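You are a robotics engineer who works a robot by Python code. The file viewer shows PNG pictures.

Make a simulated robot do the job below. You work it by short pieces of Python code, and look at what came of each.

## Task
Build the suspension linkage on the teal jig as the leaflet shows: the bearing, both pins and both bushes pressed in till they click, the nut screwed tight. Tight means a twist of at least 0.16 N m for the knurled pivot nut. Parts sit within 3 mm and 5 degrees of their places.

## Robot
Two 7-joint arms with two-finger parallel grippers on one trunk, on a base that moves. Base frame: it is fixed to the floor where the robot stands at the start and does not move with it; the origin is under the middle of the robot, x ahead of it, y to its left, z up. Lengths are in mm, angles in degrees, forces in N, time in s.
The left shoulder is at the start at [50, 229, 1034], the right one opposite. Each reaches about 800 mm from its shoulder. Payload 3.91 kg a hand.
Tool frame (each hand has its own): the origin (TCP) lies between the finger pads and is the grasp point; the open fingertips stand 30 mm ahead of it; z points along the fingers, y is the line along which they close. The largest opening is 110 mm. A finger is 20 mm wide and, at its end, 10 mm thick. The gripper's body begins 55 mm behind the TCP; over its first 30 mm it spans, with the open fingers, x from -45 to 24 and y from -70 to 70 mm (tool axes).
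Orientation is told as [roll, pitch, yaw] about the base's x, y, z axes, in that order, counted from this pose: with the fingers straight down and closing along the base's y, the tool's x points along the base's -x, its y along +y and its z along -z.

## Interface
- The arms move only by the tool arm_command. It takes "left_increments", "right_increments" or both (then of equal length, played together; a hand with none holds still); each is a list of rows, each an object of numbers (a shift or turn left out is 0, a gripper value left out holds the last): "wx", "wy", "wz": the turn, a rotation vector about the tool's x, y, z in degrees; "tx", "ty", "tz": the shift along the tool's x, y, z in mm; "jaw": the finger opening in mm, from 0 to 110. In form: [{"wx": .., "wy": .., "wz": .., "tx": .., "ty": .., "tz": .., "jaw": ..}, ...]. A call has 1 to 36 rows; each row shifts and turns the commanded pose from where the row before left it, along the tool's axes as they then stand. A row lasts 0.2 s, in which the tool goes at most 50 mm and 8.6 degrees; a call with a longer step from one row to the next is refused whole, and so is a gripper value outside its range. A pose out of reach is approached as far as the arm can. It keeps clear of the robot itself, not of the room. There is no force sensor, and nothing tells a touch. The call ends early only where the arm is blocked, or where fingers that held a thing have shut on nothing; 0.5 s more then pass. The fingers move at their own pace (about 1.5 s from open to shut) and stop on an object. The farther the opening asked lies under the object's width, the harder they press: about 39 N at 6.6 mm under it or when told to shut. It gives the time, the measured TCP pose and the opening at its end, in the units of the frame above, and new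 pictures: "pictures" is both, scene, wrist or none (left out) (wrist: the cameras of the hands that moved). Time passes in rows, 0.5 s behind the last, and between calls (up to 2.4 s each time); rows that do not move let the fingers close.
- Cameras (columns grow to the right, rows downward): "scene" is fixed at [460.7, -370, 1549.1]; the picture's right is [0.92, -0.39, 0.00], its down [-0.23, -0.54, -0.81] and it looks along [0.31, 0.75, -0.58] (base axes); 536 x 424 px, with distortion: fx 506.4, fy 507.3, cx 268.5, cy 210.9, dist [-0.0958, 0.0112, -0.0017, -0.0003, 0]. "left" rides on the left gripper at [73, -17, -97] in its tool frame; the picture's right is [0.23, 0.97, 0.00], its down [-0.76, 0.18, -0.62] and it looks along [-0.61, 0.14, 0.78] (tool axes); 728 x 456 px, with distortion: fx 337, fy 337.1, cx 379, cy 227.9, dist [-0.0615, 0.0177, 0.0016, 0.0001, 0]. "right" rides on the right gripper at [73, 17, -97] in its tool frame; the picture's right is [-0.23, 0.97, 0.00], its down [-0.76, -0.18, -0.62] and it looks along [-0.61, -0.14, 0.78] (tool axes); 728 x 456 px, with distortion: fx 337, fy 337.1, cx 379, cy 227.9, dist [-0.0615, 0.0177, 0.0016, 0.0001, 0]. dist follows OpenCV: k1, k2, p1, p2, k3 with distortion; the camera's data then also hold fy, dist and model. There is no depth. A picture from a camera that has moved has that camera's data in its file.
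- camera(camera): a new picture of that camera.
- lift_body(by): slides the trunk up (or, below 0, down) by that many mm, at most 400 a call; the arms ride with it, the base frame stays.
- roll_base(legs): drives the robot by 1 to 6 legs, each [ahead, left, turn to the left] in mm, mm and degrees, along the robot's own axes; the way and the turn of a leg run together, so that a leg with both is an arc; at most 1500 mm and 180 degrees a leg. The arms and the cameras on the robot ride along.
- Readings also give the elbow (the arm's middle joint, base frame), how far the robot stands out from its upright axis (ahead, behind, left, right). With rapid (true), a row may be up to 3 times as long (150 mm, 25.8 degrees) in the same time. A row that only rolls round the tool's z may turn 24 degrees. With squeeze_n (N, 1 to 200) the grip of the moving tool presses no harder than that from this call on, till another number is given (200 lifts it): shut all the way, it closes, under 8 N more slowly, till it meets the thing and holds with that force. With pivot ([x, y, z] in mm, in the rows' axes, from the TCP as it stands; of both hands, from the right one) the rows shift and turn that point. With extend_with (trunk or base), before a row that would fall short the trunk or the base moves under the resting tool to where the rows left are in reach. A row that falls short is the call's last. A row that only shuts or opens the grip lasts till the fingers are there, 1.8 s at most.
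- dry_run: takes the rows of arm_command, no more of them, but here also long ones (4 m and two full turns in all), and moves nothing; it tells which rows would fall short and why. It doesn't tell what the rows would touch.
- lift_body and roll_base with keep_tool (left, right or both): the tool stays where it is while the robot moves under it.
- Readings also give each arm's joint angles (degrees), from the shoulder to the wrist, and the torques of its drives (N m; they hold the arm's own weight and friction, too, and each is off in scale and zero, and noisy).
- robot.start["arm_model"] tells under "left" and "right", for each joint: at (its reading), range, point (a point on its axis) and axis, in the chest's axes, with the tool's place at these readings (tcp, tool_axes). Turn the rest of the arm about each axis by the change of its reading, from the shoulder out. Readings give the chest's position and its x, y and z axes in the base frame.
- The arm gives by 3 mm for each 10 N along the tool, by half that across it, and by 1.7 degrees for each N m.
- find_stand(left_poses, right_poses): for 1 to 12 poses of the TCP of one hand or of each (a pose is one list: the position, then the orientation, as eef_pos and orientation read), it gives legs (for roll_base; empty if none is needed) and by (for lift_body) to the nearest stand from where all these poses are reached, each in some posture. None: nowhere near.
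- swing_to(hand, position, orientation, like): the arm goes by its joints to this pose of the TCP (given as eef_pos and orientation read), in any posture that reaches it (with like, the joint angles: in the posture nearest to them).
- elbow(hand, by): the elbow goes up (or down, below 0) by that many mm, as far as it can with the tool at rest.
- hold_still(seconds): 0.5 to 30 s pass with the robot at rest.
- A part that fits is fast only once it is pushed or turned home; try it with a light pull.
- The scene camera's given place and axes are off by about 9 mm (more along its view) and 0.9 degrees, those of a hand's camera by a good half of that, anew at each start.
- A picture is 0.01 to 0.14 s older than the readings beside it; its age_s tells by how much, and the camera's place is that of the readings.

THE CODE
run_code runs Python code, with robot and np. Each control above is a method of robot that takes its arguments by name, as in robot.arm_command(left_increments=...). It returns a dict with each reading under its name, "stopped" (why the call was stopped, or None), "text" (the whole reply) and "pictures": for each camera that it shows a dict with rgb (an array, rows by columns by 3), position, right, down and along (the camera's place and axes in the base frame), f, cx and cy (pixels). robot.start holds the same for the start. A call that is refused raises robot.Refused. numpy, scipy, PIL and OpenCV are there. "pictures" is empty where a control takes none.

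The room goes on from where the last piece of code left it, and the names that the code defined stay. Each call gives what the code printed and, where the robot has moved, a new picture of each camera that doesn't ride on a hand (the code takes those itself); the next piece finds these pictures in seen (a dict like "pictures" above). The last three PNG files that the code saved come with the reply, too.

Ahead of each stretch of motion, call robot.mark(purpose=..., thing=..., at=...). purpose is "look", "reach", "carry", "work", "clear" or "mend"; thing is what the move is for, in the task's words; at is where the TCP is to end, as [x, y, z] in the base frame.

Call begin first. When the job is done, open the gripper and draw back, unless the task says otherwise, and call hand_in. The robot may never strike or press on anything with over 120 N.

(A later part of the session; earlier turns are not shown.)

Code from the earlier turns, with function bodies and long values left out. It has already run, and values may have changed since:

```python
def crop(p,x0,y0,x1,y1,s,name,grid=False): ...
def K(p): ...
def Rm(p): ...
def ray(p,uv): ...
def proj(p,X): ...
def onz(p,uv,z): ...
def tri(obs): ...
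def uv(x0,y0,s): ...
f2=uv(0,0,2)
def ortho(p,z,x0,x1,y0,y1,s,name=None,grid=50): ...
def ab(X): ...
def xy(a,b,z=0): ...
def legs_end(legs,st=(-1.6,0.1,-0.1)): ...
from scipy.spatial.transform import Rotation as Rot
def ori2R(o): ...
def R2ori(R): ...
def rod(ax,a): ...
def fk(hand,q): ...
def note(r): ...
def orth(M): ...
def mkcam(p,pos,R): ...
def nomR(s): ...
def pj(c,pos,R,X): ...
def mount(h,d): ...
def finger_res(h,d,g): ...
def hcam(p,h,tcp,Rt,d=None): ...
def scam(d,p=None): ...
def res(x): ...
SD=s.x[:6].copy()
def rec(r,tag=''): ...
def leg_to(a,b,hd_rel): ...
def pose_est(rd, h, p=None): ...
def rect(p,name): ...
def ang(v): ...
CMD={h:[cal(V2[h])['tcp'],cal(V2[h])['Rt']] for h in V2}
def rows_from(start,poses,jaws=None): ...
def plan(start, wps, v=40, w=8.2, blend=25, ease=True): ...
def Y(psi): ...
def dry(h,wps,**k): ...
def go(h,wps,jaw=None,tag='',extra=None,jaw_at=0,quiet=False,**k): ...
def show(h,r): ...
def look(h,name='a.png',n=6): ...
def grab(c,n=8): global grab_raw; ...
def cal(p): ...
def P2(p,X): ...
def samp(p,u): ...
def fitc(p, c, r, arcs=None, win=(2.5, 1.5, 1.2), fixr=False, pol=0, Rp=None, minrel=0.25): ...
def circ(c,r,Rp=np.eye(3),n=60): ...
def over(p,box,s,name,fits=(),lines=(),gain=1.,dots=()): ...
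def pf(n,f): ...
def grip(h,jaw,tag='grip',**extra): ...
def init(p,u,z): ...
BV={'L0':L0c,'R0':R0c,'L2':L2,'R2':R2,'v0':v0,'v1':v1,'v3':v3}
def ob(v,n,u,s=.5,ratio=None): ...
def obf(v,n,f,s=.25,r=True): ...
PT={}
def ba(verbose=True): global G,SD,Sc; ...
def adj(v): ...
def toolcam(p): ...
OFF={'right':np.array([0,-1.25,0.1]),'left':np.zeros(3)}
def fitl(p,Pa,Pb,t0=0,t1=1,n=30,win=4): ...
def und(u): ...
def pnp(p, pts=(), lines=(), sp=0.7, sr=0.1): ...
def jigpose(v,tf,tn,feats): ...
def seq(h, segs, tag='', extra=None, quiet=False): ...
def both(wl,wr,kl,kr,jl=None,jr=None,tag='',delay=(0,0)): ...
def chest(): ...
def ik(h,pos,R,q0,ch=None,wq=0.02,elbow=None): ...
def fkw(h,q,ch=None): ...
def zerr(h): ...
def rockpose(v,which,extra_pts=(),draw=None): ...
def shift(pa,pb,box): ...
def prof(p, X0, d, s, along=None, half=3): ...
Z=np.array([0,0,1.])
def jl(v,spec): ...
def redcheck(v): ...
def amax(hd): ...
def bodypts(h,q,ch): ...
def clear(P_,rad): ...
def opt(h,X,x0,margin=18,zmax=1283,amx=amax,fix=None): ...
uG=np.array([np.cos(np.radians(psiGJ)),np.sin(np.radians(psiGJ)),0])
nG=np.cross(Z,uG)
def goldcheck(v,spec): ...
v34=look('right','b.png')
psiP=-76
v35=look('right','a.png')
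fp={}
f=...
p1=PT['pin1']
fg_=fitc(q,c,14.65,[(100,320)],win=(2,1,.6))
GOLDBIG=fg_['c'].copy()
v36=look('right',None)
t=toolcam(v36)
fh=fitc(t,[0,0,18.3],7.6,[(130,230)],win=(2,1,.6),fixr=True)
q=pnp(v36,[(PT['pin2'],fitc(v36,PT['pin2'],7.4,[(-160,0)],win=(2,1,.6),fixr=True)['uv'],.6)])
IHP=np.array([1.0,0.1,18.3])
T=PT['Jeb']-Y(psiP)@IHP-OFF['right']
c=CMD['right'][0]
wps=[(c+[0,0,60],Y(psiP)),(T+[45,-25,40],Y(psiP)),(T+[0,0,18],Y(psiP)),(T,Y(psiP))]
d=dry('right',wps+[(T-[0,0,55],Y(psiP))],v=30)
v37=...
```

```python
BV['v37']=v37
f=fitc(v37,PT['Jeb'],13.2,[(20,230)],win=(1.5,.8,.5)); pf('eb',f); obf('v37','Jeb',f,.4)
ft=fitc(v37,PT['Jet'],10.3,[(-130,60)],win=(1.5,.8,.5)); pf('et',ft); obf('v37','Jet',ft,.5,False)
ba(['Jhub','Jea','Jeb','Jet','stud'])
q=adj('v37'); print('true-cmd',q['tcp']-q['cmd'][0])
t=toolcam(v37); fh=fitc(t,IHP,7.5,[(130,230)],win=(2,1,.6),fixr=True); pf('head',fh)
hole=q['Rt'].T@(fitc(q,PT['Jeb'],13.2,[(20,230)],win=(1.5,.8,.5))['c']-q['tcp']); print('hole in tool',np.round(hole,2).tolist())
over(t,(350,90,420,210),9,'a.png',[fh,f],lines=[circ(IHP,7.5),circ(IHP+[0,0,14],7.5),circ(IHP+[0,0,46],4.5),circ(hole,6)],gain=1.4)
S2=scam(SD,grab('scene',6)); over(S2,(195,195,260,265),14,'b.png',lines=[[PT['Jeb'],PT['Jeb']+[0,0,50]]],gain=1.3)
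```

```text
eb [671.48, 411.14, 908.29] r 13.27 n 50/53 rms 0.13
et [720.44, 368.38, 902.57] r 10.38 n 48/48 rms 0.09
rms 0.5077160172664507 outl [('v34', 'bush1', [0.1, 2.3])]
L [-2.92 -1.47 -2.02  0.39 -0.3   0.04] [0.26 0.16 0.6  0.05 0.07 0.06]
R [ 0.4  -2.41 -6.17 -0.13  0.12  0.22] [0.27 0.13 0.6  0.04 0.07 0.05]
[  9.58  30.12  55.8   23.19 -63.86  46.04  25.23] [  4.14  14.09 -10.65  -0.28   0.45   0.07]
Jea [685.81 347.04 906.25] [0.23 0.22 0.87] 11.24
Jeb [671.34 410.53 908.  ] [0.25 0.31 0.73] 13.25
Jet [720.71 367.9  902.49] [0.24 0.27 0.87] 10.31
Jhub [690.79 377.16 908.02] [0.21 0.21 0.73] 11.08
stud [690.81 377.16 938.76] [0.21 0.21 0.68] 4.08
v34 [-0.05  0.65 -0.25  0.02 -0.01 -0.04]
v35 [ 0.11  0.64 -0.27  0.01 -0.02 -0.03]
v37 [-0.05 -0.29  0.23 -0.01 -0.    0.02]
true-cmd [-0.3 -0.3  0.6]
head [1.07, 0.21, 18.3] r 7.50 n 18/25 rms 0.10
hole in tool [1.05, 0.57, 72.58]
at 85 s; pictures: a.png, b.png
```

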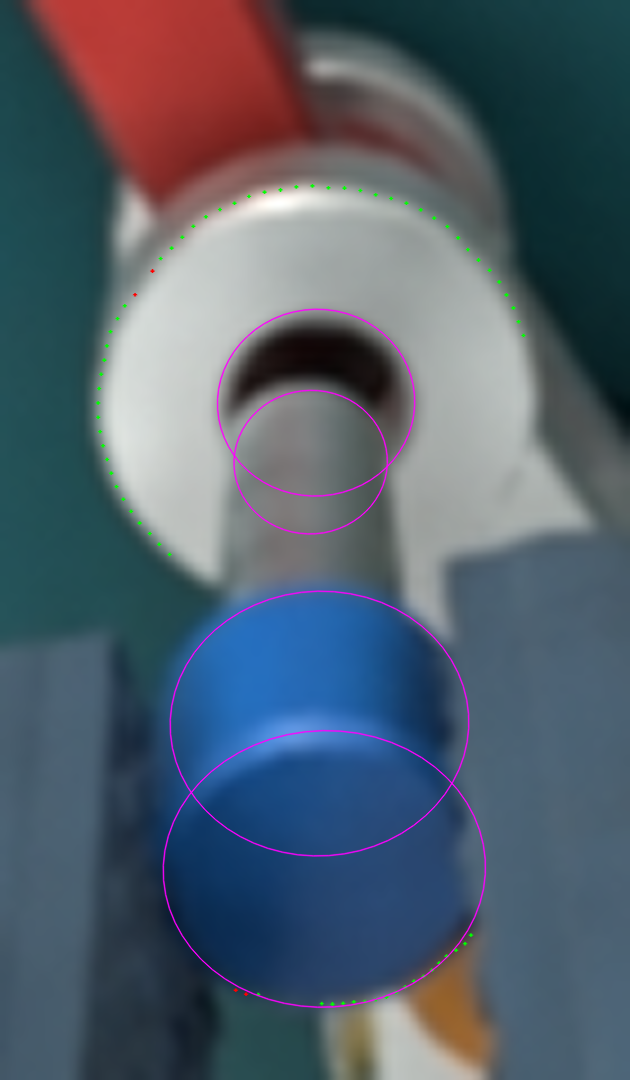

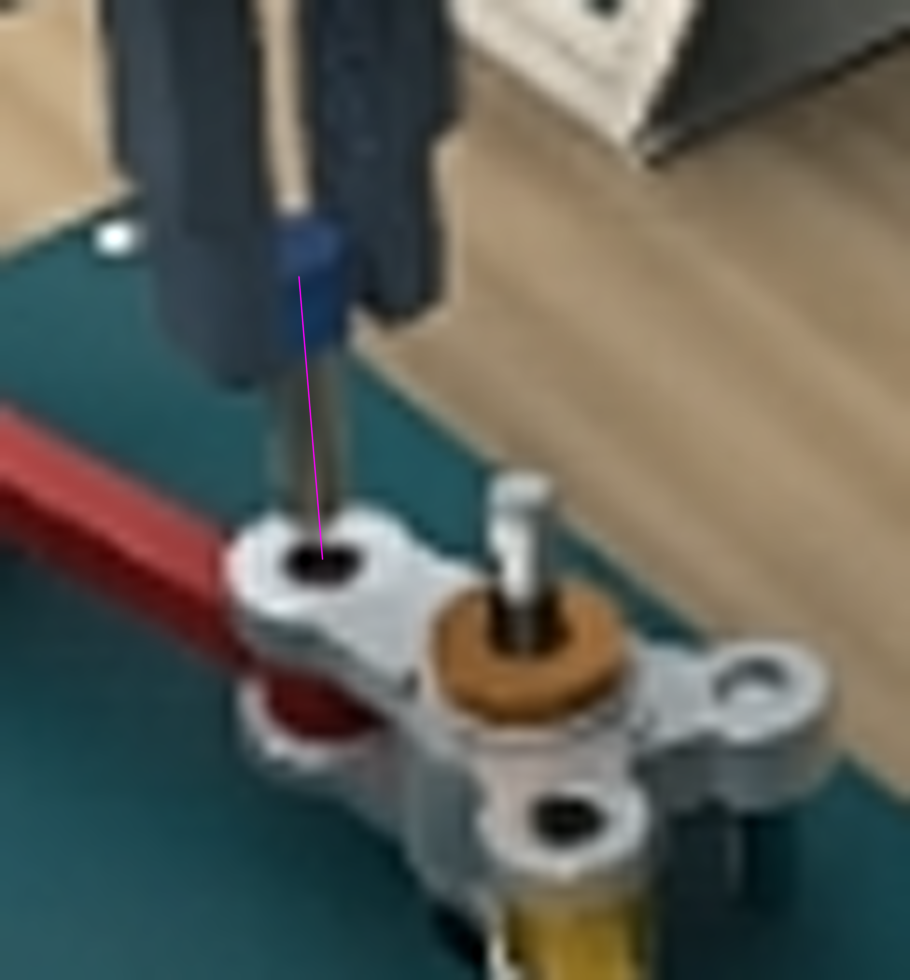

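```python
T=CMD['right'][0]+Y(psiP)@np.array([0,0.4,0]); at=lambda z:np.r_[T[:2],z]
r=go('right',[(at(977),Y(psiP)),(at(966),Y(psiP))],v=4.5,blend=1); ze=zerr('right'); print(ze)
if ze<3:
    r=go('right',[(at(955),Y(psiP))],v=5); ze=zerr('right'); print(ze)
    if ze<3:
        r=go('right',[(at(944),Y(psiP))],v=5); ze=zerr('right'); print(ze)
        if ze<3:
            robot.mark(purpose='work',thing='pin',at=[float(T[0]),float(T[1]),940])
            r=go('right',[(at(930.5),Y(psiP))],v=3); ze=zerr('right'); print(ze)
v38=look('right')
crop(v38,330,90,510,270,5,'b.png')
S2=scam(SD,grab('scene',6)); over(S2,(195,205,260,270),14,'c.png',gain=1.3)
print('head shift',shift(v37,v38,(370,165,400,198)))
```

```text
t=85.9 cmd [671.8 409.7 966. ] [  0.   0. -76.] meas-cmd [ 0.4 -0.7  1.5] [0.0, 0.1, -76.1] gap 14.2 
   q [88.4, 29.4, -113.0, 117.2, -102.8, 69.7, 17.1] tq [10.75, -0.58, 5.79, 0.29, -0.21, -0.07, 0.08] elbow [799.0, 158.2, 1266.3] chest [331.0, 306.4, 1281.6] ["right joints allow a turn about the tool's z of: [160.0, -190.0]"]
1.5894526904787654
t=87.1 cmd [671.8 409.7 955. ] [  0.   0. -76.] meas-cmd [0.7 0.2 1.5] [0.0, 0.2, -76.1] gap 14.2 
   q [87.9, 28.8, -114.2, 116.5, -103.8, 68.4, 17.4] tq [10.01, -0.02, 5.35, 0.05, -0.15, -0.1, 0.0] elbow [798.8, 162.6, 1263.4] chest [330.9, 307.0, 1279.9] ["right joints allow a turn about the tool's z of: [160.0, -190.0]"]
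1.8002062893683615
t=88.3 cmd [671.8 409.7 944. ] [  0.   0. -76.] meas-cmd [ 0.8 -0.2  5.9] [0.1, -0.1, -76.0] gap 14.2 
   q [86.9, 28.5, -114.7, 115.6, -104.7, 67.9, 17.3] tq [8.79, -0.57, 4.08, -0.53, -0.4, -0.31, 0.04] elbow [798.5, 164.1, 1256.3] chest [330.4, 306.8, 1279.8] ["right joints allow a turn about the tool's z of: [160.0, -190.0]"]
5.326942918930854
view 38 [(array([ 0.81, -0.25,  5.9 ]), array([-0.07, -0.12,  0.  ])), (array([0.98, 0.91, 4.75]), array([ 0.03, -0.15, -0.09])), (array([-0.59,  0.19,  5.64]), array([-0.1 , -0.11, -0.01]))]
head shift [-0.05, -0.03, 0.99]
at 88 s; pictures: scene, a.png, b.png, c.png
```

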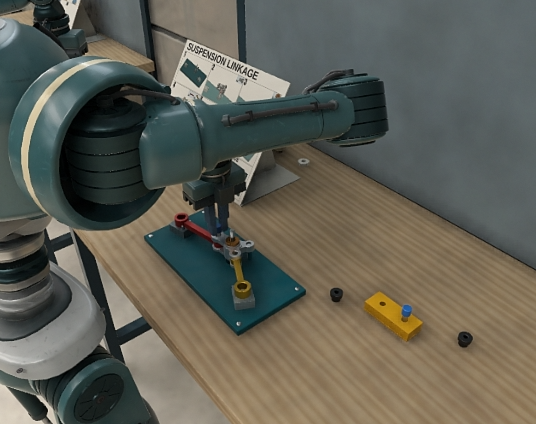

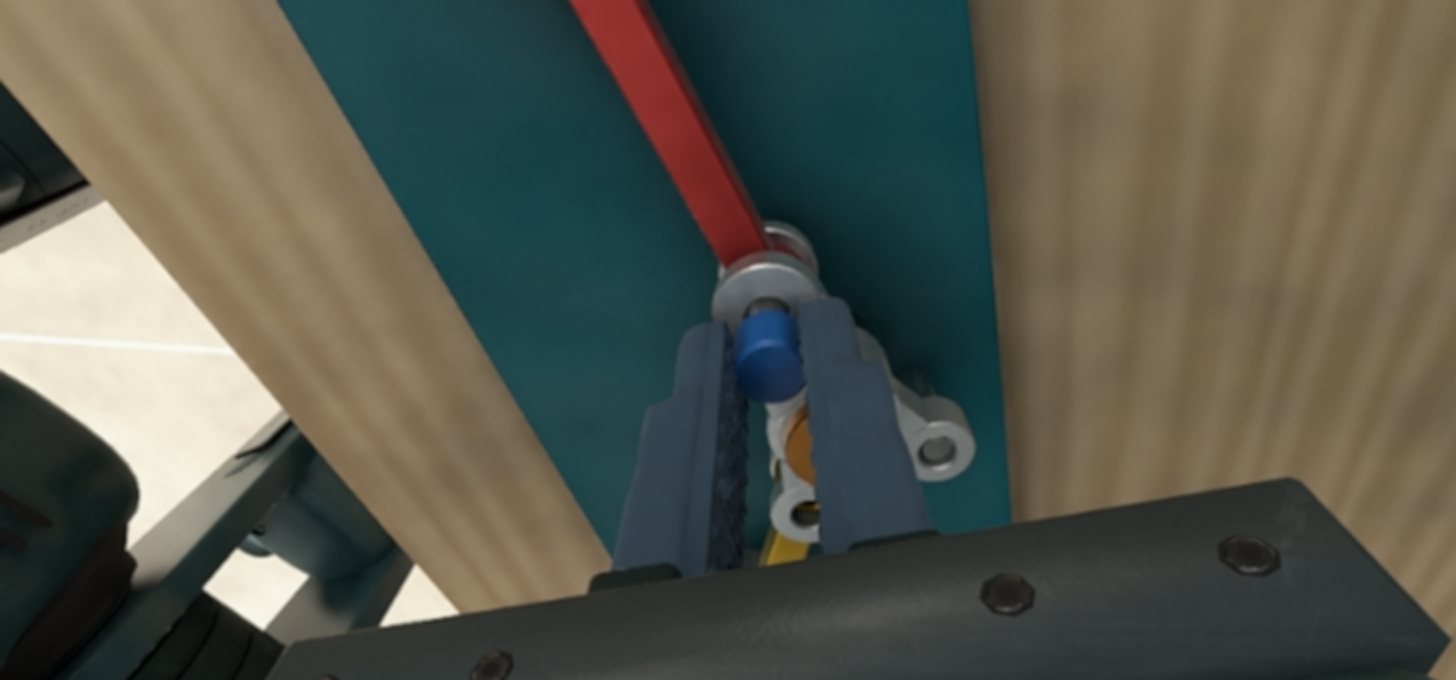

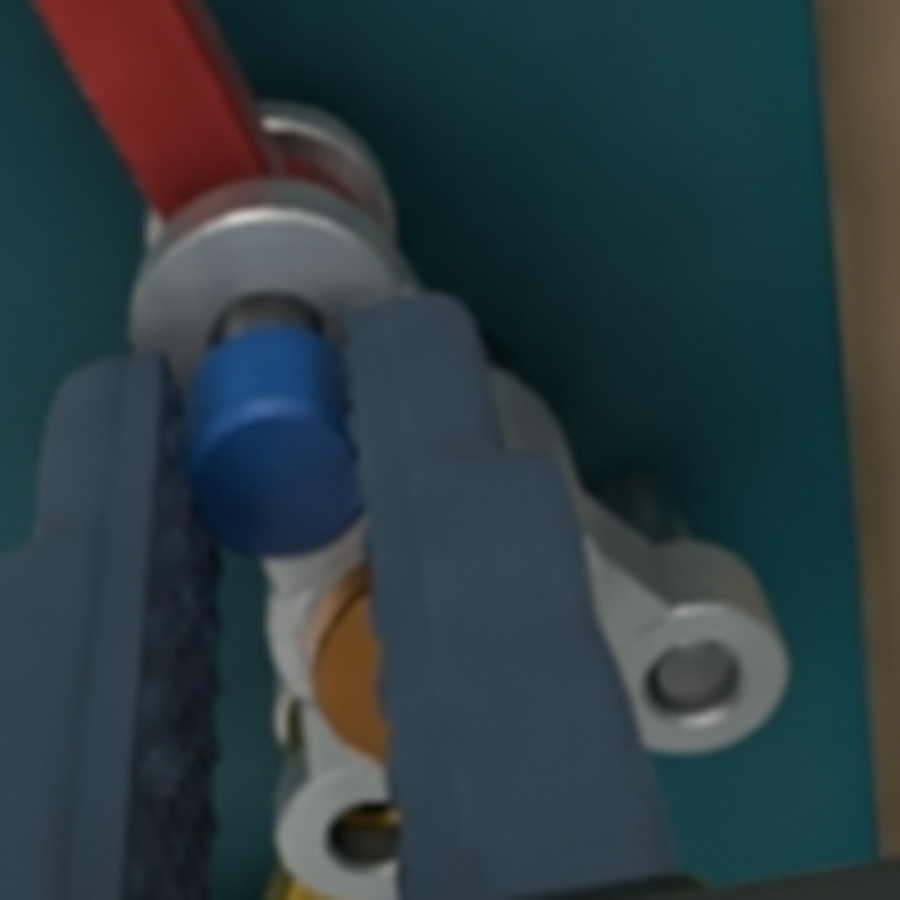

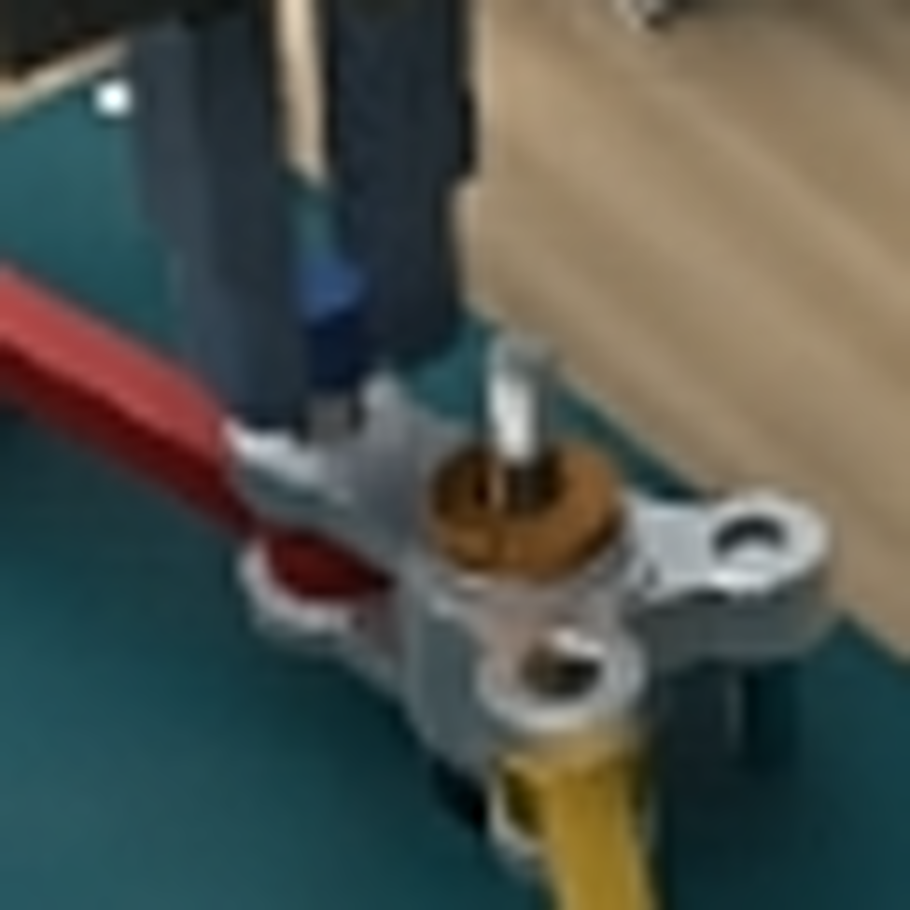

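```python
def rel(v,z0):
    t=toolcam(v); out={}
    f=fitc(t,[1,0.3,z0],13.25,[(-100,45)],win=(1.5,.8,.5),fixr=True); out['top']=f
    f2_=fitc(t,[1,0.3,z0+24.7],13.25,[(8,48)],win=(1.2,.7,.5),fixr=True,pol=-1); out['low']=f2_
    for k in out: pf(k,out[k])
    return t,out
ls,fs=jl(v37,[('cFR','cFL',.15,.75),('cNR','cNL',.3,.8)]); q37=pnp(v37,[(PT['post'],f2(920,388),.5)],ls)
ls,fs=jl(v38,[('cFR','cFL',.25,.72),('cNR','cNL',.3,.8)]); q38=pnp(v38,[(PT['post'],(330+692/5-.5,90+668/5-.5),.8)],ls)
for v,q in [(v37,q37),(v38,q38)]:
    t,o=rel(v,q['tcp'][2]-908)
    pf('tail',fitc(q,PT['Jet'],10.3,[(-130,60)],win=(2.5,1.2,.6)))
    pf('ea',fitc(q,PT['Jea'],11.2,[(150,260)],win=(2.5,1.2,.6),fixr=True))
over(t,(345,100,425,210),10,'a.png',o.values(),lines=[circ([1.1,0,41.5],4.85),circ([1.1,0,41.5],13.25),circ([1.1,0,66],13.25)],gain=1.6)
t36=toolcam(v36); fh=fitc(t36,[.6,0,48.6],5.6,[(-80,80)],win=(1,.6,.5),pol=1); pf('holder hole',fh)
over(t36,(355,130,420,210),12,'b.png',[fh],gain=1.6)
q=adj('v35')
for n in ['pin1','pin2']:
    pf(n+' hole',fitc(q,np.r_[PT[n][:2],871],5.6,[(30,180)],win=(1,.6,.5),pol=1)); pf(n+' headbot',fitc(q,np.r_[PT[n][:2],887.2],7.5,[(20,190)],win=(1,.6,.5))); pf(n+' top',fitc(q,PT[n]-[0,0,.5],7.5,[(-160,10)],win=(1,.6,.5)))
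```

```text
pnp d [-0.   -0.22  0.71  0.   -0.    0.01] sd [0.3  0.44 0.48 0.1  0.09 0.09] res [-0.4  0.2 -0.5 -0.7 -0.1  0.6] true-cmd [-0.25 -0.22  1.06] [ 0.09 -0.04 -0.03]
pnp d [ 0.01 -0.2   0.22  0.   -0.01 -0.  ] sd [0.28 0.49 0.39 0.1  0.09 0.09] res [-0.4  0.3 -0.1 -0.2 -0.3  0.2] true-cmd [0.42 0.08 5.65] [-0.04 -0.13 -0.03]
top [1.0, 0.64, 73.06] r 13.25 n 34/37 rms 0.14
low [0.76, 2.17, 97.76] r 13.25 n 6/10 rms 0.12
tail [720.66, 367.66, 902.49] r 10.43 n 48/48 rms 0.09
ea [685.29, 346.86, 906.25] r 11.20 n 28/28 rms 0.14
top [2.56, -0.1, 41.65] r 13.25 n 26/37 rms 0.08
low [2.04, 0.13, 66.35] r 13.25 n 9/10 rms 0.03
tail [720.99, 367.28, 902.49] r 10.44 n 43/48 rms 0.09
ea [684.7, 346.68, 906.25] r 11.20 n 28/28 rms 0.12
holder hole [0.65, -0.34, 48.6] r 5.90 n 40/40 rms 0.05
pin1 hole [894.02, 150.53, 871.0] r 6.08 n 38/38 rms 0.04
pin1 headbot [893.99, 151.21, 887.2] r 7.75 n 43/43 rms 0.09
pin1 top [894.02, 151.1, 900.69] r 7.86 n 43/43 rms 0.03
pin2 hole [908.35, 102.36, 871.0] r 6.12 n 38/38 rms 0.04
pin2 headbot [908.28, 103.1, 887.2] r 7.66 n 43/43 rms 0.04
pin2 top [908.2, 103.42, 900.67] r 7.89 n 43/43 rms 0.05
at 88 s; pictures: a.png, b.png
```

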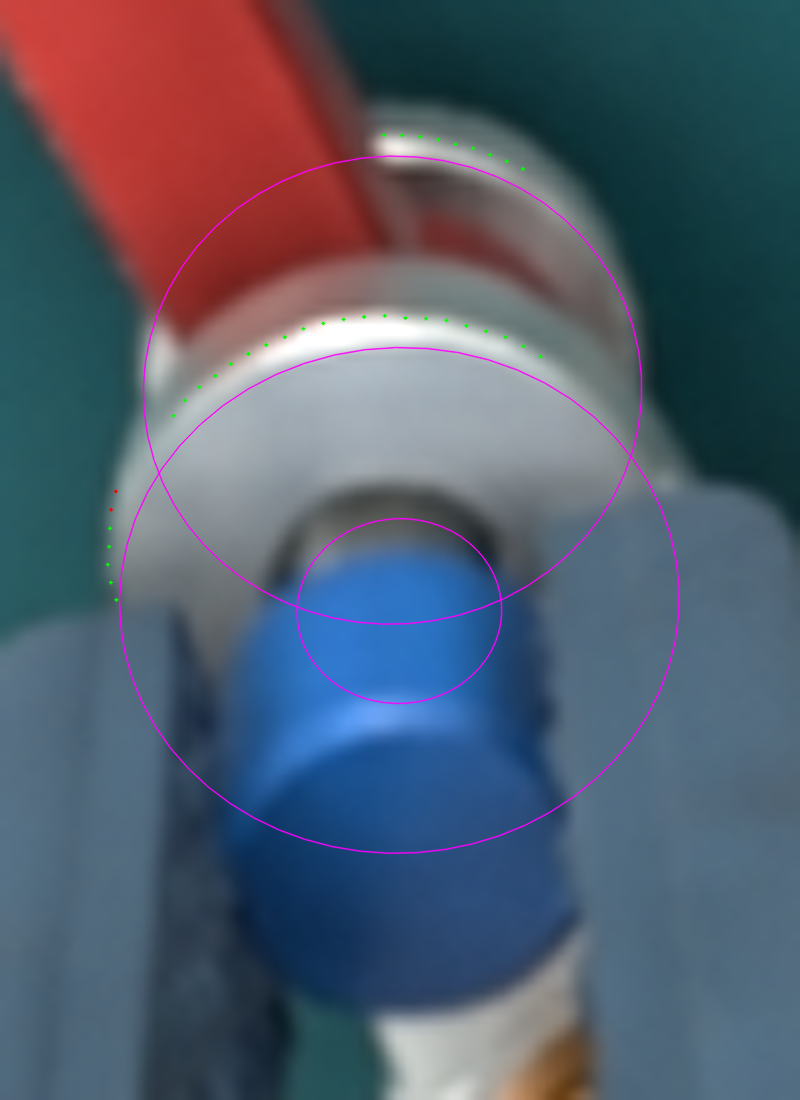

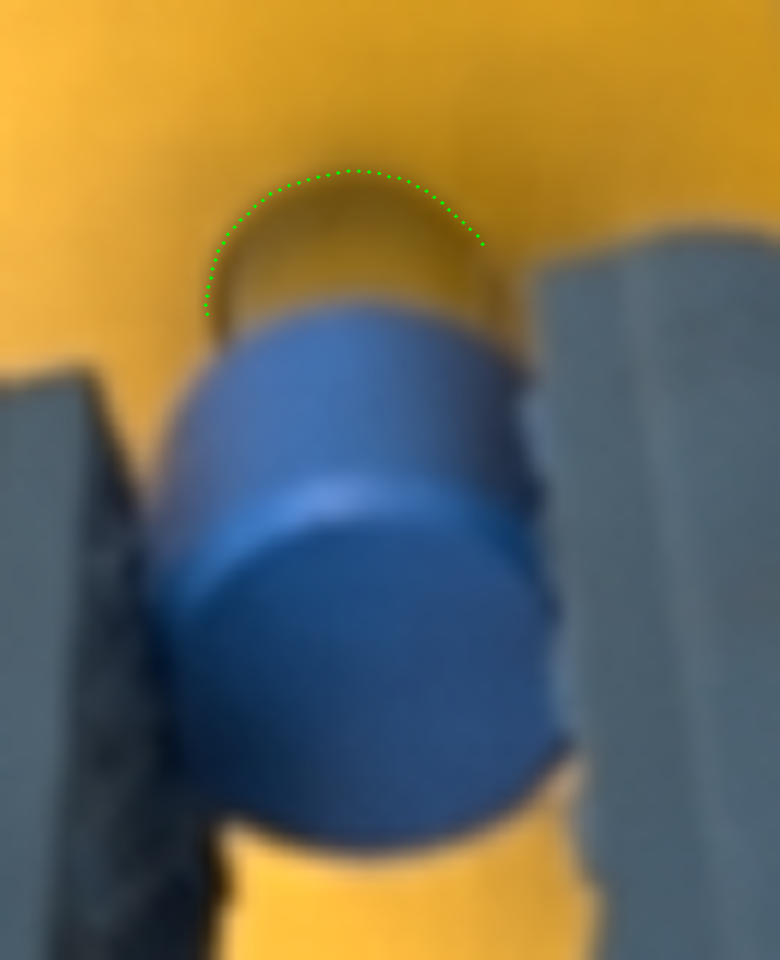

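```python
def tilted(base,R0,u,deg,pz,tcpz):
    # tip the tool's top toward u about a point at height pz under the TCP
    Q=Rot.from_rotvec(np.cross(Z,u)*np.radians(deg)).as_matrix(); piv=np.r_[base[:2],pz]
    return piv+Q@np.array([0,0,tcpz-pz]),Q@R0
ub=PT['Jeb']-PT['Jhub']; ub[2]=0; ub/=np.linalg.norm(ub)
Tb=T+ub*0.5
robot.mark(purpose='work',thing='pin',at=[float(T[0]),float(T[1]),940])
r=seq('right',[('m',[tilted(Tb,Y(psiP),ub,1.8,904,947)],dict(v=2,w=1,ease=False)),('m',[tilted(Tb,Y(psiP),ub,1.8,904,941)],dict(v=2,ease=False))]); print(zerr('right'))
v39=look('right')
crop(v39,330,90,510,270,5,'b.png')
```

```text
t=89.7 cmd [671.  411.2 941. ] [  0.5  -1.7 -76. ] meas-cmd [ 0.  -0.5  5.2] [0.9, -1.8, -76.2] gap 14.2 
   q [86.7, 26.7, -115.0, 114.8, -104.9, 69.4, 18.5] tq [8.44, 0.24, 3.64, 0.29, -0.18, -0.19, 0.09] elbow [798.3, 171.8, 1255.9] chest [330.5, 306.9, 1279.9] ["right joints allow a turn about the tool's z of: [160.0, -190.0]"]
5.051665214750869
view 39 [(array([ 0.05, -0.48,  5.22]), array([ 0.03, -0.4 , -0.18])), (array([0.04, 1.05, 4.89]), array([ 0.09, -0.35, -0.11])), (array([-0.43,  0.74,  5.56]), array([ 0.07, -0.35, -0.  ]))]
at 90 s; pictures: scene, a.png, b.png
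```

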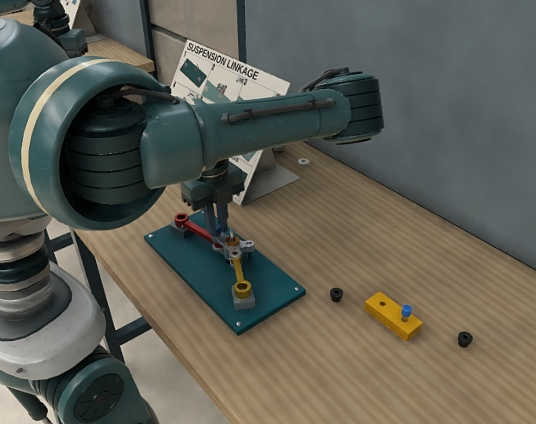

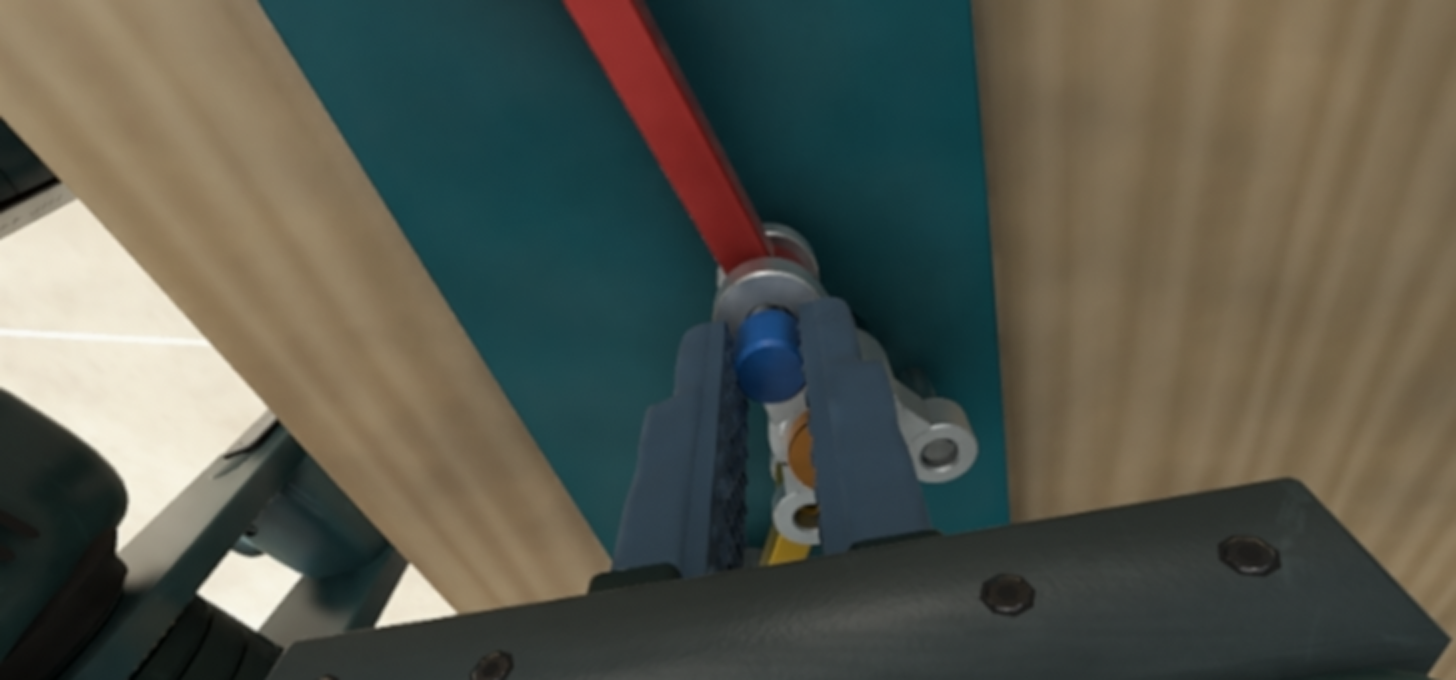

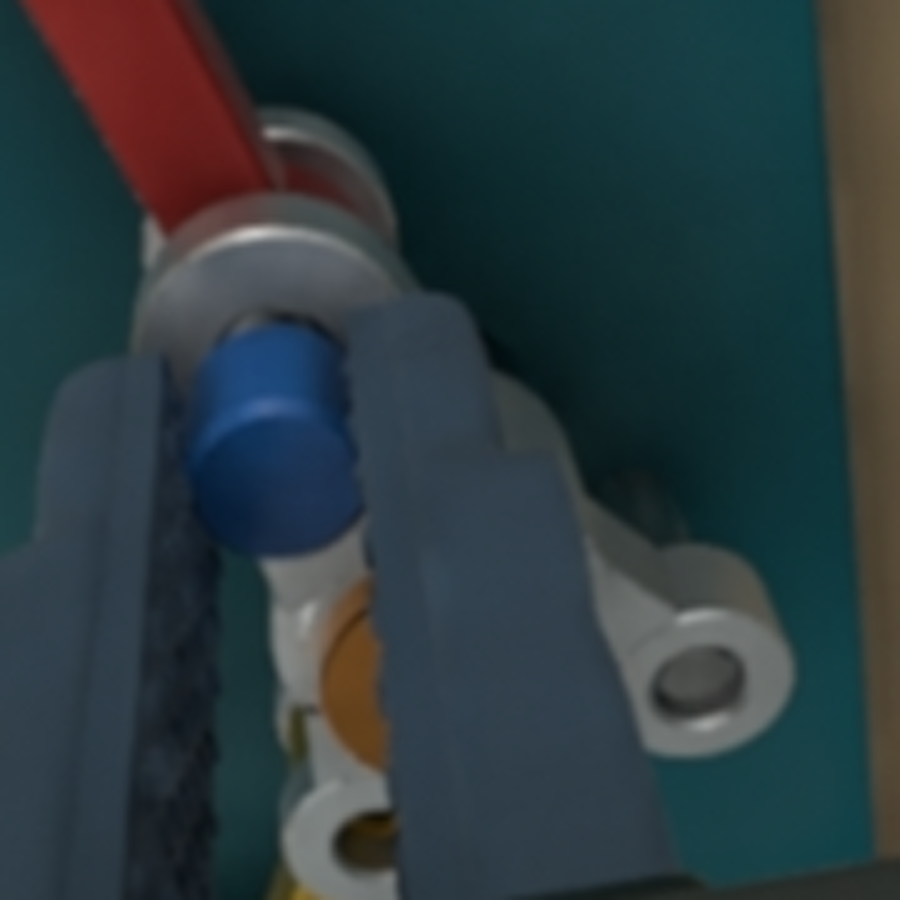

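```python
r=seq('right',[('m',[tilted(Tb,Y(psiP),ub,1.8,904,930)],dict(v=2.5,ease=False))]); print(zerr('right'))
v40=look('right')
crop(v40,330,90,510,270,5,'b.png'); print('head shift',shift(v37,v40,(370,165,400,198)))
S2=scam(SD,grab('scene',6)); over(S2,(195,205,260,270),14,'c.png',gain=1.3)
```

```text
t=90.9 cmd [671.1 410.9 930. ] [  0.5  -1.7 -76. ] meas-cmd [-0.6  0.  10.4] [0.8, -1.9, -76.2] gap 14.2 
   q [85.7, 26.3, -115.5, 113.7, -105.6, 69.0, 18.3] tq [6.64, -0.95, 2.32, -0.94, -0.44, -0.42, 0.06] elbow [796.3, 178.0, 1250.2] chest [330.0, 305.6, 1281.0] ["right joints allow a turn about the tool's z of: [160.0, -190.0]"]
9.507234160971734
view 40 [(array([-0.63,  0.01, 10.41]), array([-0.1 , -0.33, -0.18])), (array([0.46, 0.06, 8.6 ]), array([-0.21, -0.38, -0.19])), (array([0.52, 2.14, 8.2 ]), array([-0.11, -0.45, -0.1 ]))]
head shift [0.07, -0.22, 0.98]
at 91 s; pictures: scene, a.png, b.png, c.png
```

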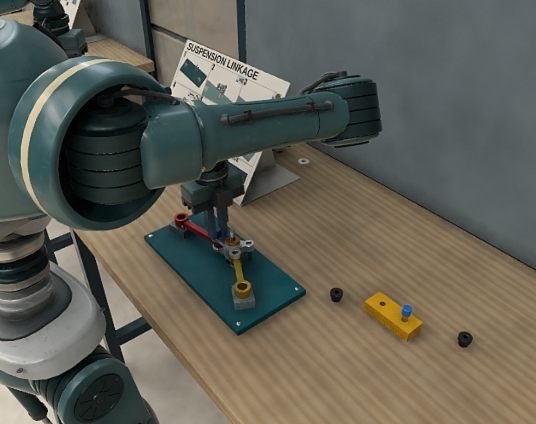

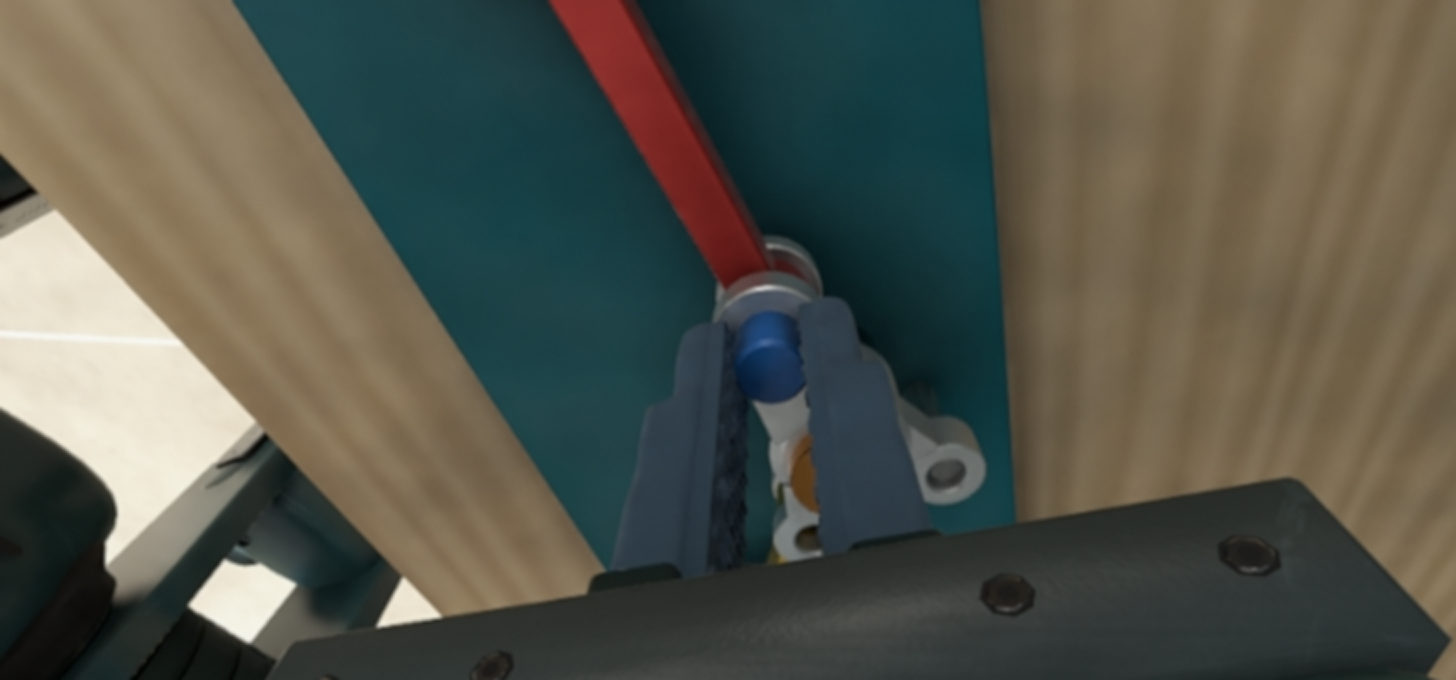

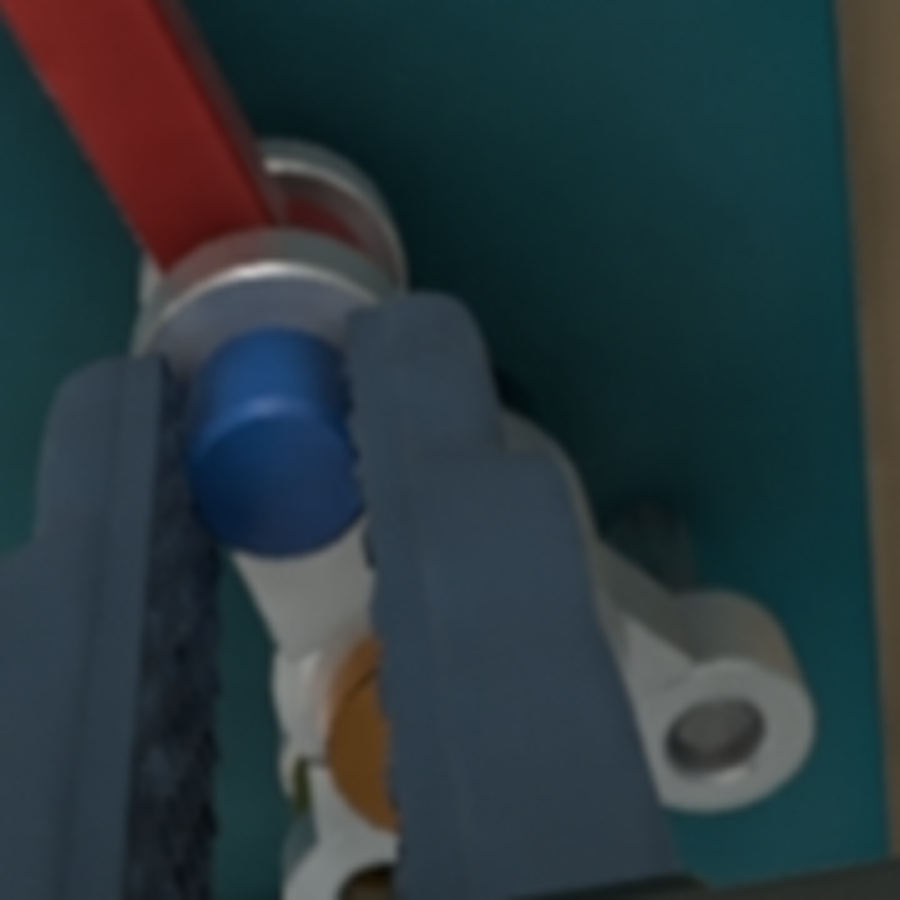

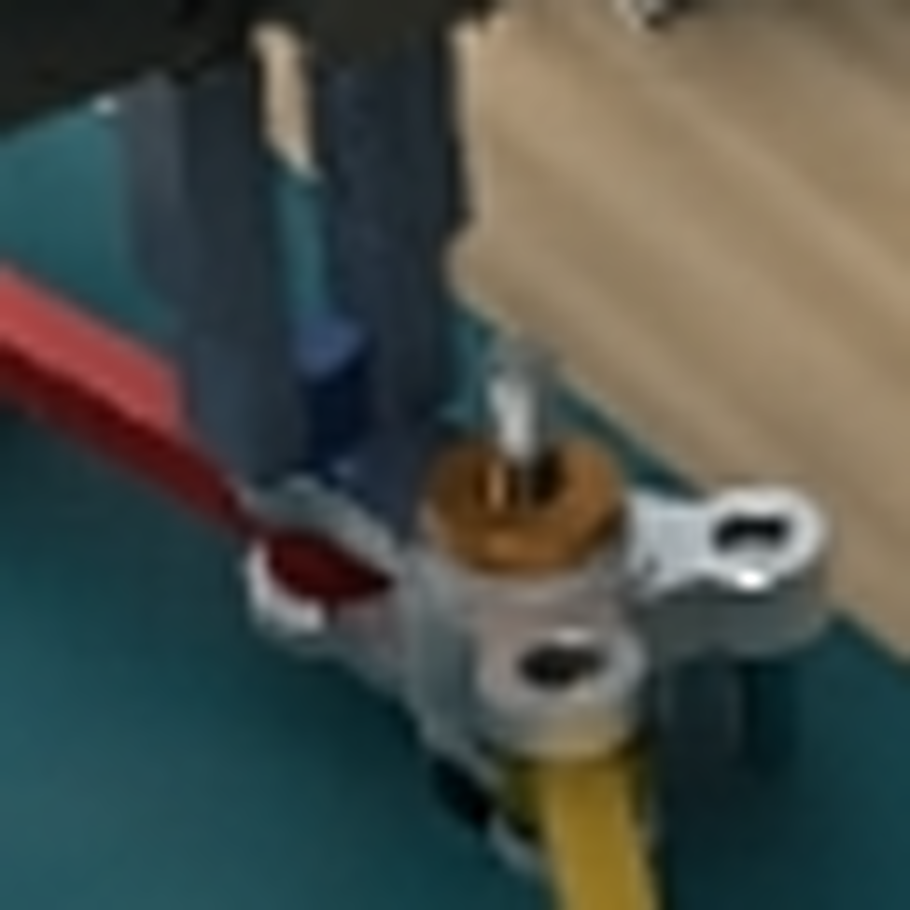

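```python
T0=T+[-.15,0,0]
r=seq('right',[('m',[tilted(Tb,Y(psiP),ub,1.5,904,937),(np.r_[T0[:2],940],Y(psiP)),(np.r_[T0[:2],942.8],Y(psiP))],dict(v=4,w=2,blend=.5))]); print(zerr('right'))
v41=look('right')
crop(v41,330,90,510,270,5,'b.png')
for n,bx in dict(head=(370,165,400,198),fork=(362,130,402,156),tail=(462,218,495,252)).items(): print(n,shift(v40,v41,bx))
ls,fs=jl(v41,[('cFR','cFL',.27,.72),('cNR','cNL',.3,.8)]); q=pnp(v41,[],ls)
ls,fs=jl(v40,[('cFR','cFL',.27,.72),('cNR','cNL',.3,.8)]); q=pnp(v40,[],ls)
S2=scam(SD,grab('scene',6)); over(S2,(195,205,260,270),14,'c.png',gain=1.3)
```

```text
t=92.4 cmd [671.6 409.7 942.8] [  0.   0. -76.] meas-cmd [-0.  -0.1 -0.5] [-0.1, -0.1, -76.3] gap 14.2 
   q [85.9, 28.3, -114.8, 115.1, -105.4, 67.7, 17.5] tq [12.01, 0.07, 6.52, 0.9, -0.04, 0.05, 0.05] elbow [802.2, 167.4, 1253.6] chest [330.7, 306.9, 1280.7] ["right joints allow a turn about the tool's z of: [160.0, -190.0]"]
-0.032349352512483165
view 41 [(array([-0.04, -0.15, -0.5 ]), array([-0.12,  0.07, -0.3 ])), (array([-0.19,  0.69,  0.44]), array([-0.09,  0.08, -0.26])), (array([ 0.63, -0.25,  0.49]), array([-0.07,  0.  , -0.11]))]
head [0.05, -0.11, 0.99]
fork [0.63, 0.52, 0.98]
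tail [0.43, -1.03, 0.96]
pnp d [-0.03 -0.01  0.5   0.01  0.01  0.01] sd [0.32 0.68 0.42 0.1  0.1  0.09] res [-0.1 -0.3 -0.1  0.5] true-cmd [0.11 0.09 0.64] [-0.08  0.06 -0.21]
pnp d [-0.12 -0.03 -0.17  0.01  0.    0.01] sd [0.32 0.68 0.39 0.1  0.1  0.09] res [ 0.   0.1 -0.3  0.1] true-cmd [0.  0.7 8.9] [-0.13 -0.38 -0.15]
at 92 s; pictures: scene, a.png, b.png, c.png
```

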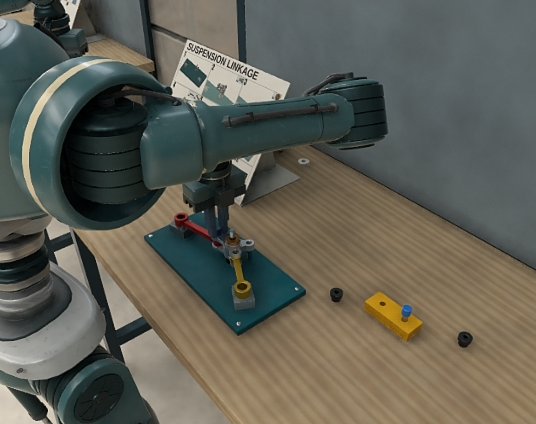

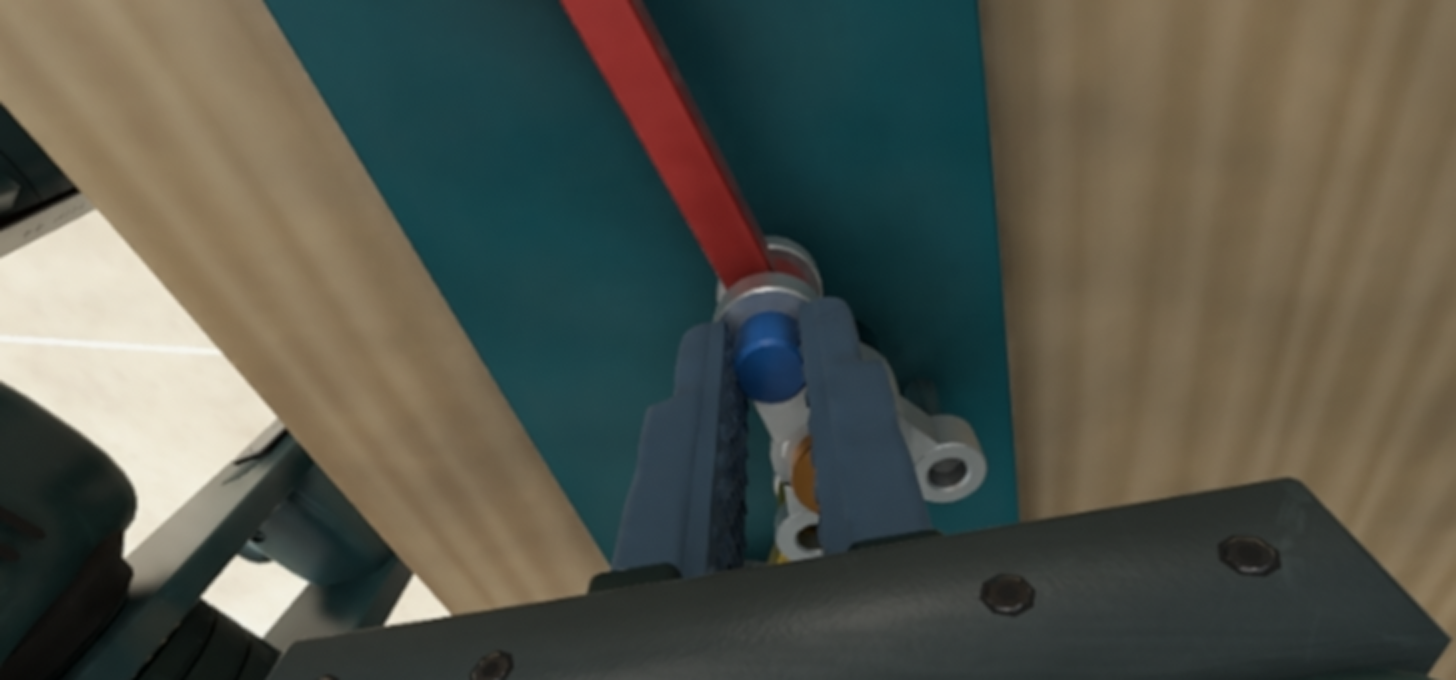

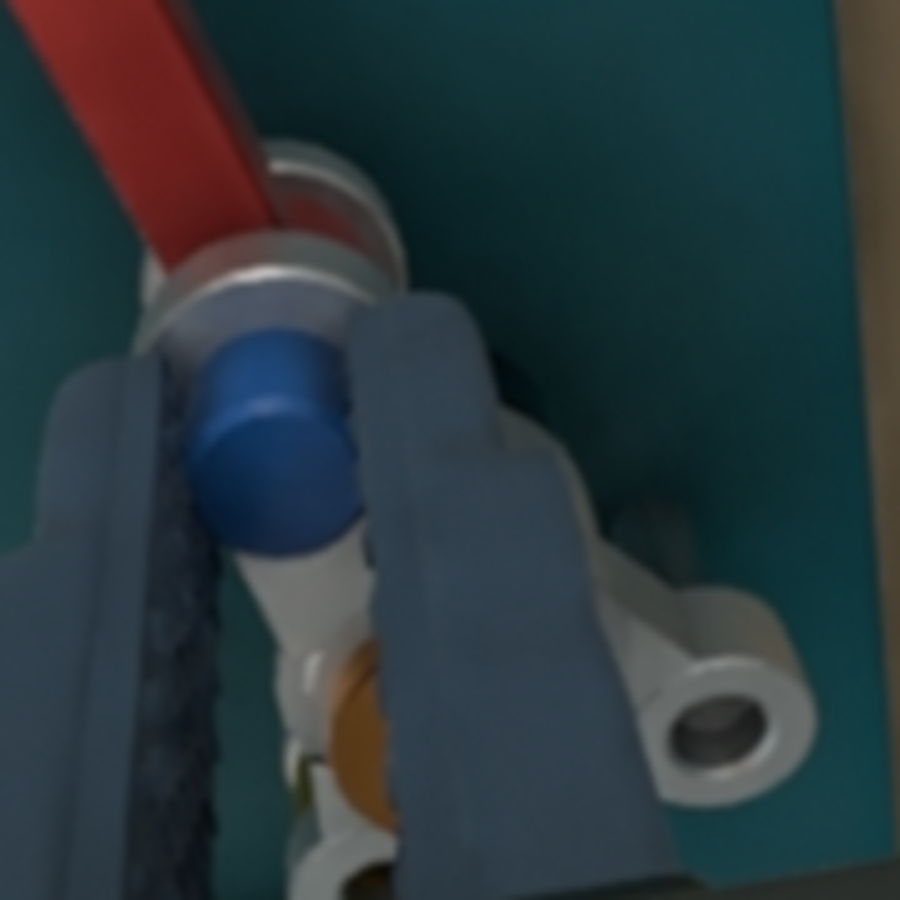

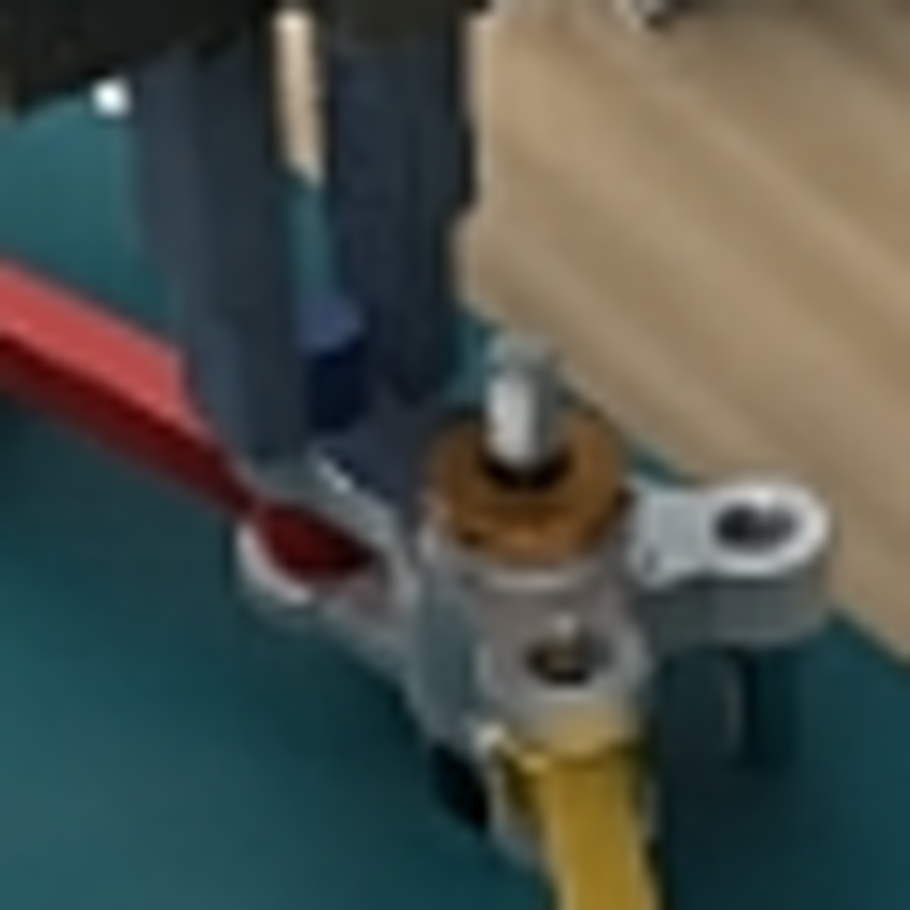

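```python
robot.mark(purpose='clear',thing='pin',at=[700,308,990])
r=seq('right',[('m',[(np.r_[T0[:2],939.3],Y(psiP))],dict(v=2,ease=False)),('j',25),('m',[(np.r_[T0[:2],990],Y(psiP)),([700,308,988],Y(-86))],dict(v=30,blend=15))])
v42=look('right','b.png')
BV['v42']=v42
f=fitc(v42,PT['stud'],4.1,win=(2,.8,.5)); ls,fs=jl(v42,[('cFR','cFL',.03,.35),('cNR','cNL',.15,.45),('cFR','cNR',.03,.4)])
q=pnp(v42,[(PT['stud'],f['uv'],.3)],ls)
fa=fitc(q,PT['Jea'],11.2,[(130,230),(290,390)],win=(1.5,.8,.5)); pf('ea',fa)
fg_=fitc(q,GOLDBIG,14.65,[(100,400)],win=(2,1,.6)); pf('goldbig',fg_); print((fg_['c']-fa['c'])@uG,(fg_['c']-fa['c'])@nG)
for t in [18,35,55]:
    X=fa['c']+uG*t; X[2]=895.8; print(t,prof(q,X,nG,np.arange(-9,9,.05),uG))
over(q,(270,0,440,230),5,'a.png',[f,fa,fg_],gain=1.4)
```

```text
t=95.0 cmd [700. 308. 988.] [  0.   0. -86.] meas-cmd [ 1.1 -0.3  2.2] [-0.1, 0.2, -86.0] gap 25.5 
   q [94.6, 52.0, -117.5, 131.1, -104.1, 70.0, 17.7] tq [9.34, -1.06, 5.27, 0.39, -0.03, 0.01, 0.06] elbow [785.1, 37.8, 1285.3] chest [330.7, 306.8, 1280.3] ["right joints allow a turn about the tool's z of: [160.0, -190.0]"]
view 42 [(array([ 1.1, -0.3,  2.2]), array([0.19, 0.11, 0.  ])), (array([0.71, 0.18, 3.88]), array([ 0.31,  0.05, -0.22])), (array([ 0.26, -1.41,  2.85]), array([ 0.28,  0.09, -0.03]))]
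pnp d [-0.46  0.34 -0.36  0.07  0.    0.05] sd [0.19 0.14 0.44 0.1  0.08 0.09] res [-0.2  0.2 -0.3 -0.6 -0.1  0.1 -0.6 -0.9] true-cmd [ 0.23 -0.17  2.62] [ 0.33  0.09 -0.03]
ea [685.31, 347.41, 906.25] r 11.36 n 49/50 rms 0.06
goldbig [666.31, 263.95, 901.0] r 16.70 n 26/75 rms 0.12
85.57455949531804 -1.835584893670976
18 [(-5.3, 102), (6.0, 101)]
35 [(-5.3, 108), (6.0, 117)]
55 [(-5.2, 109), (5.9, 118)]
at 95 s; pictures: scene, b.png, a.png
```

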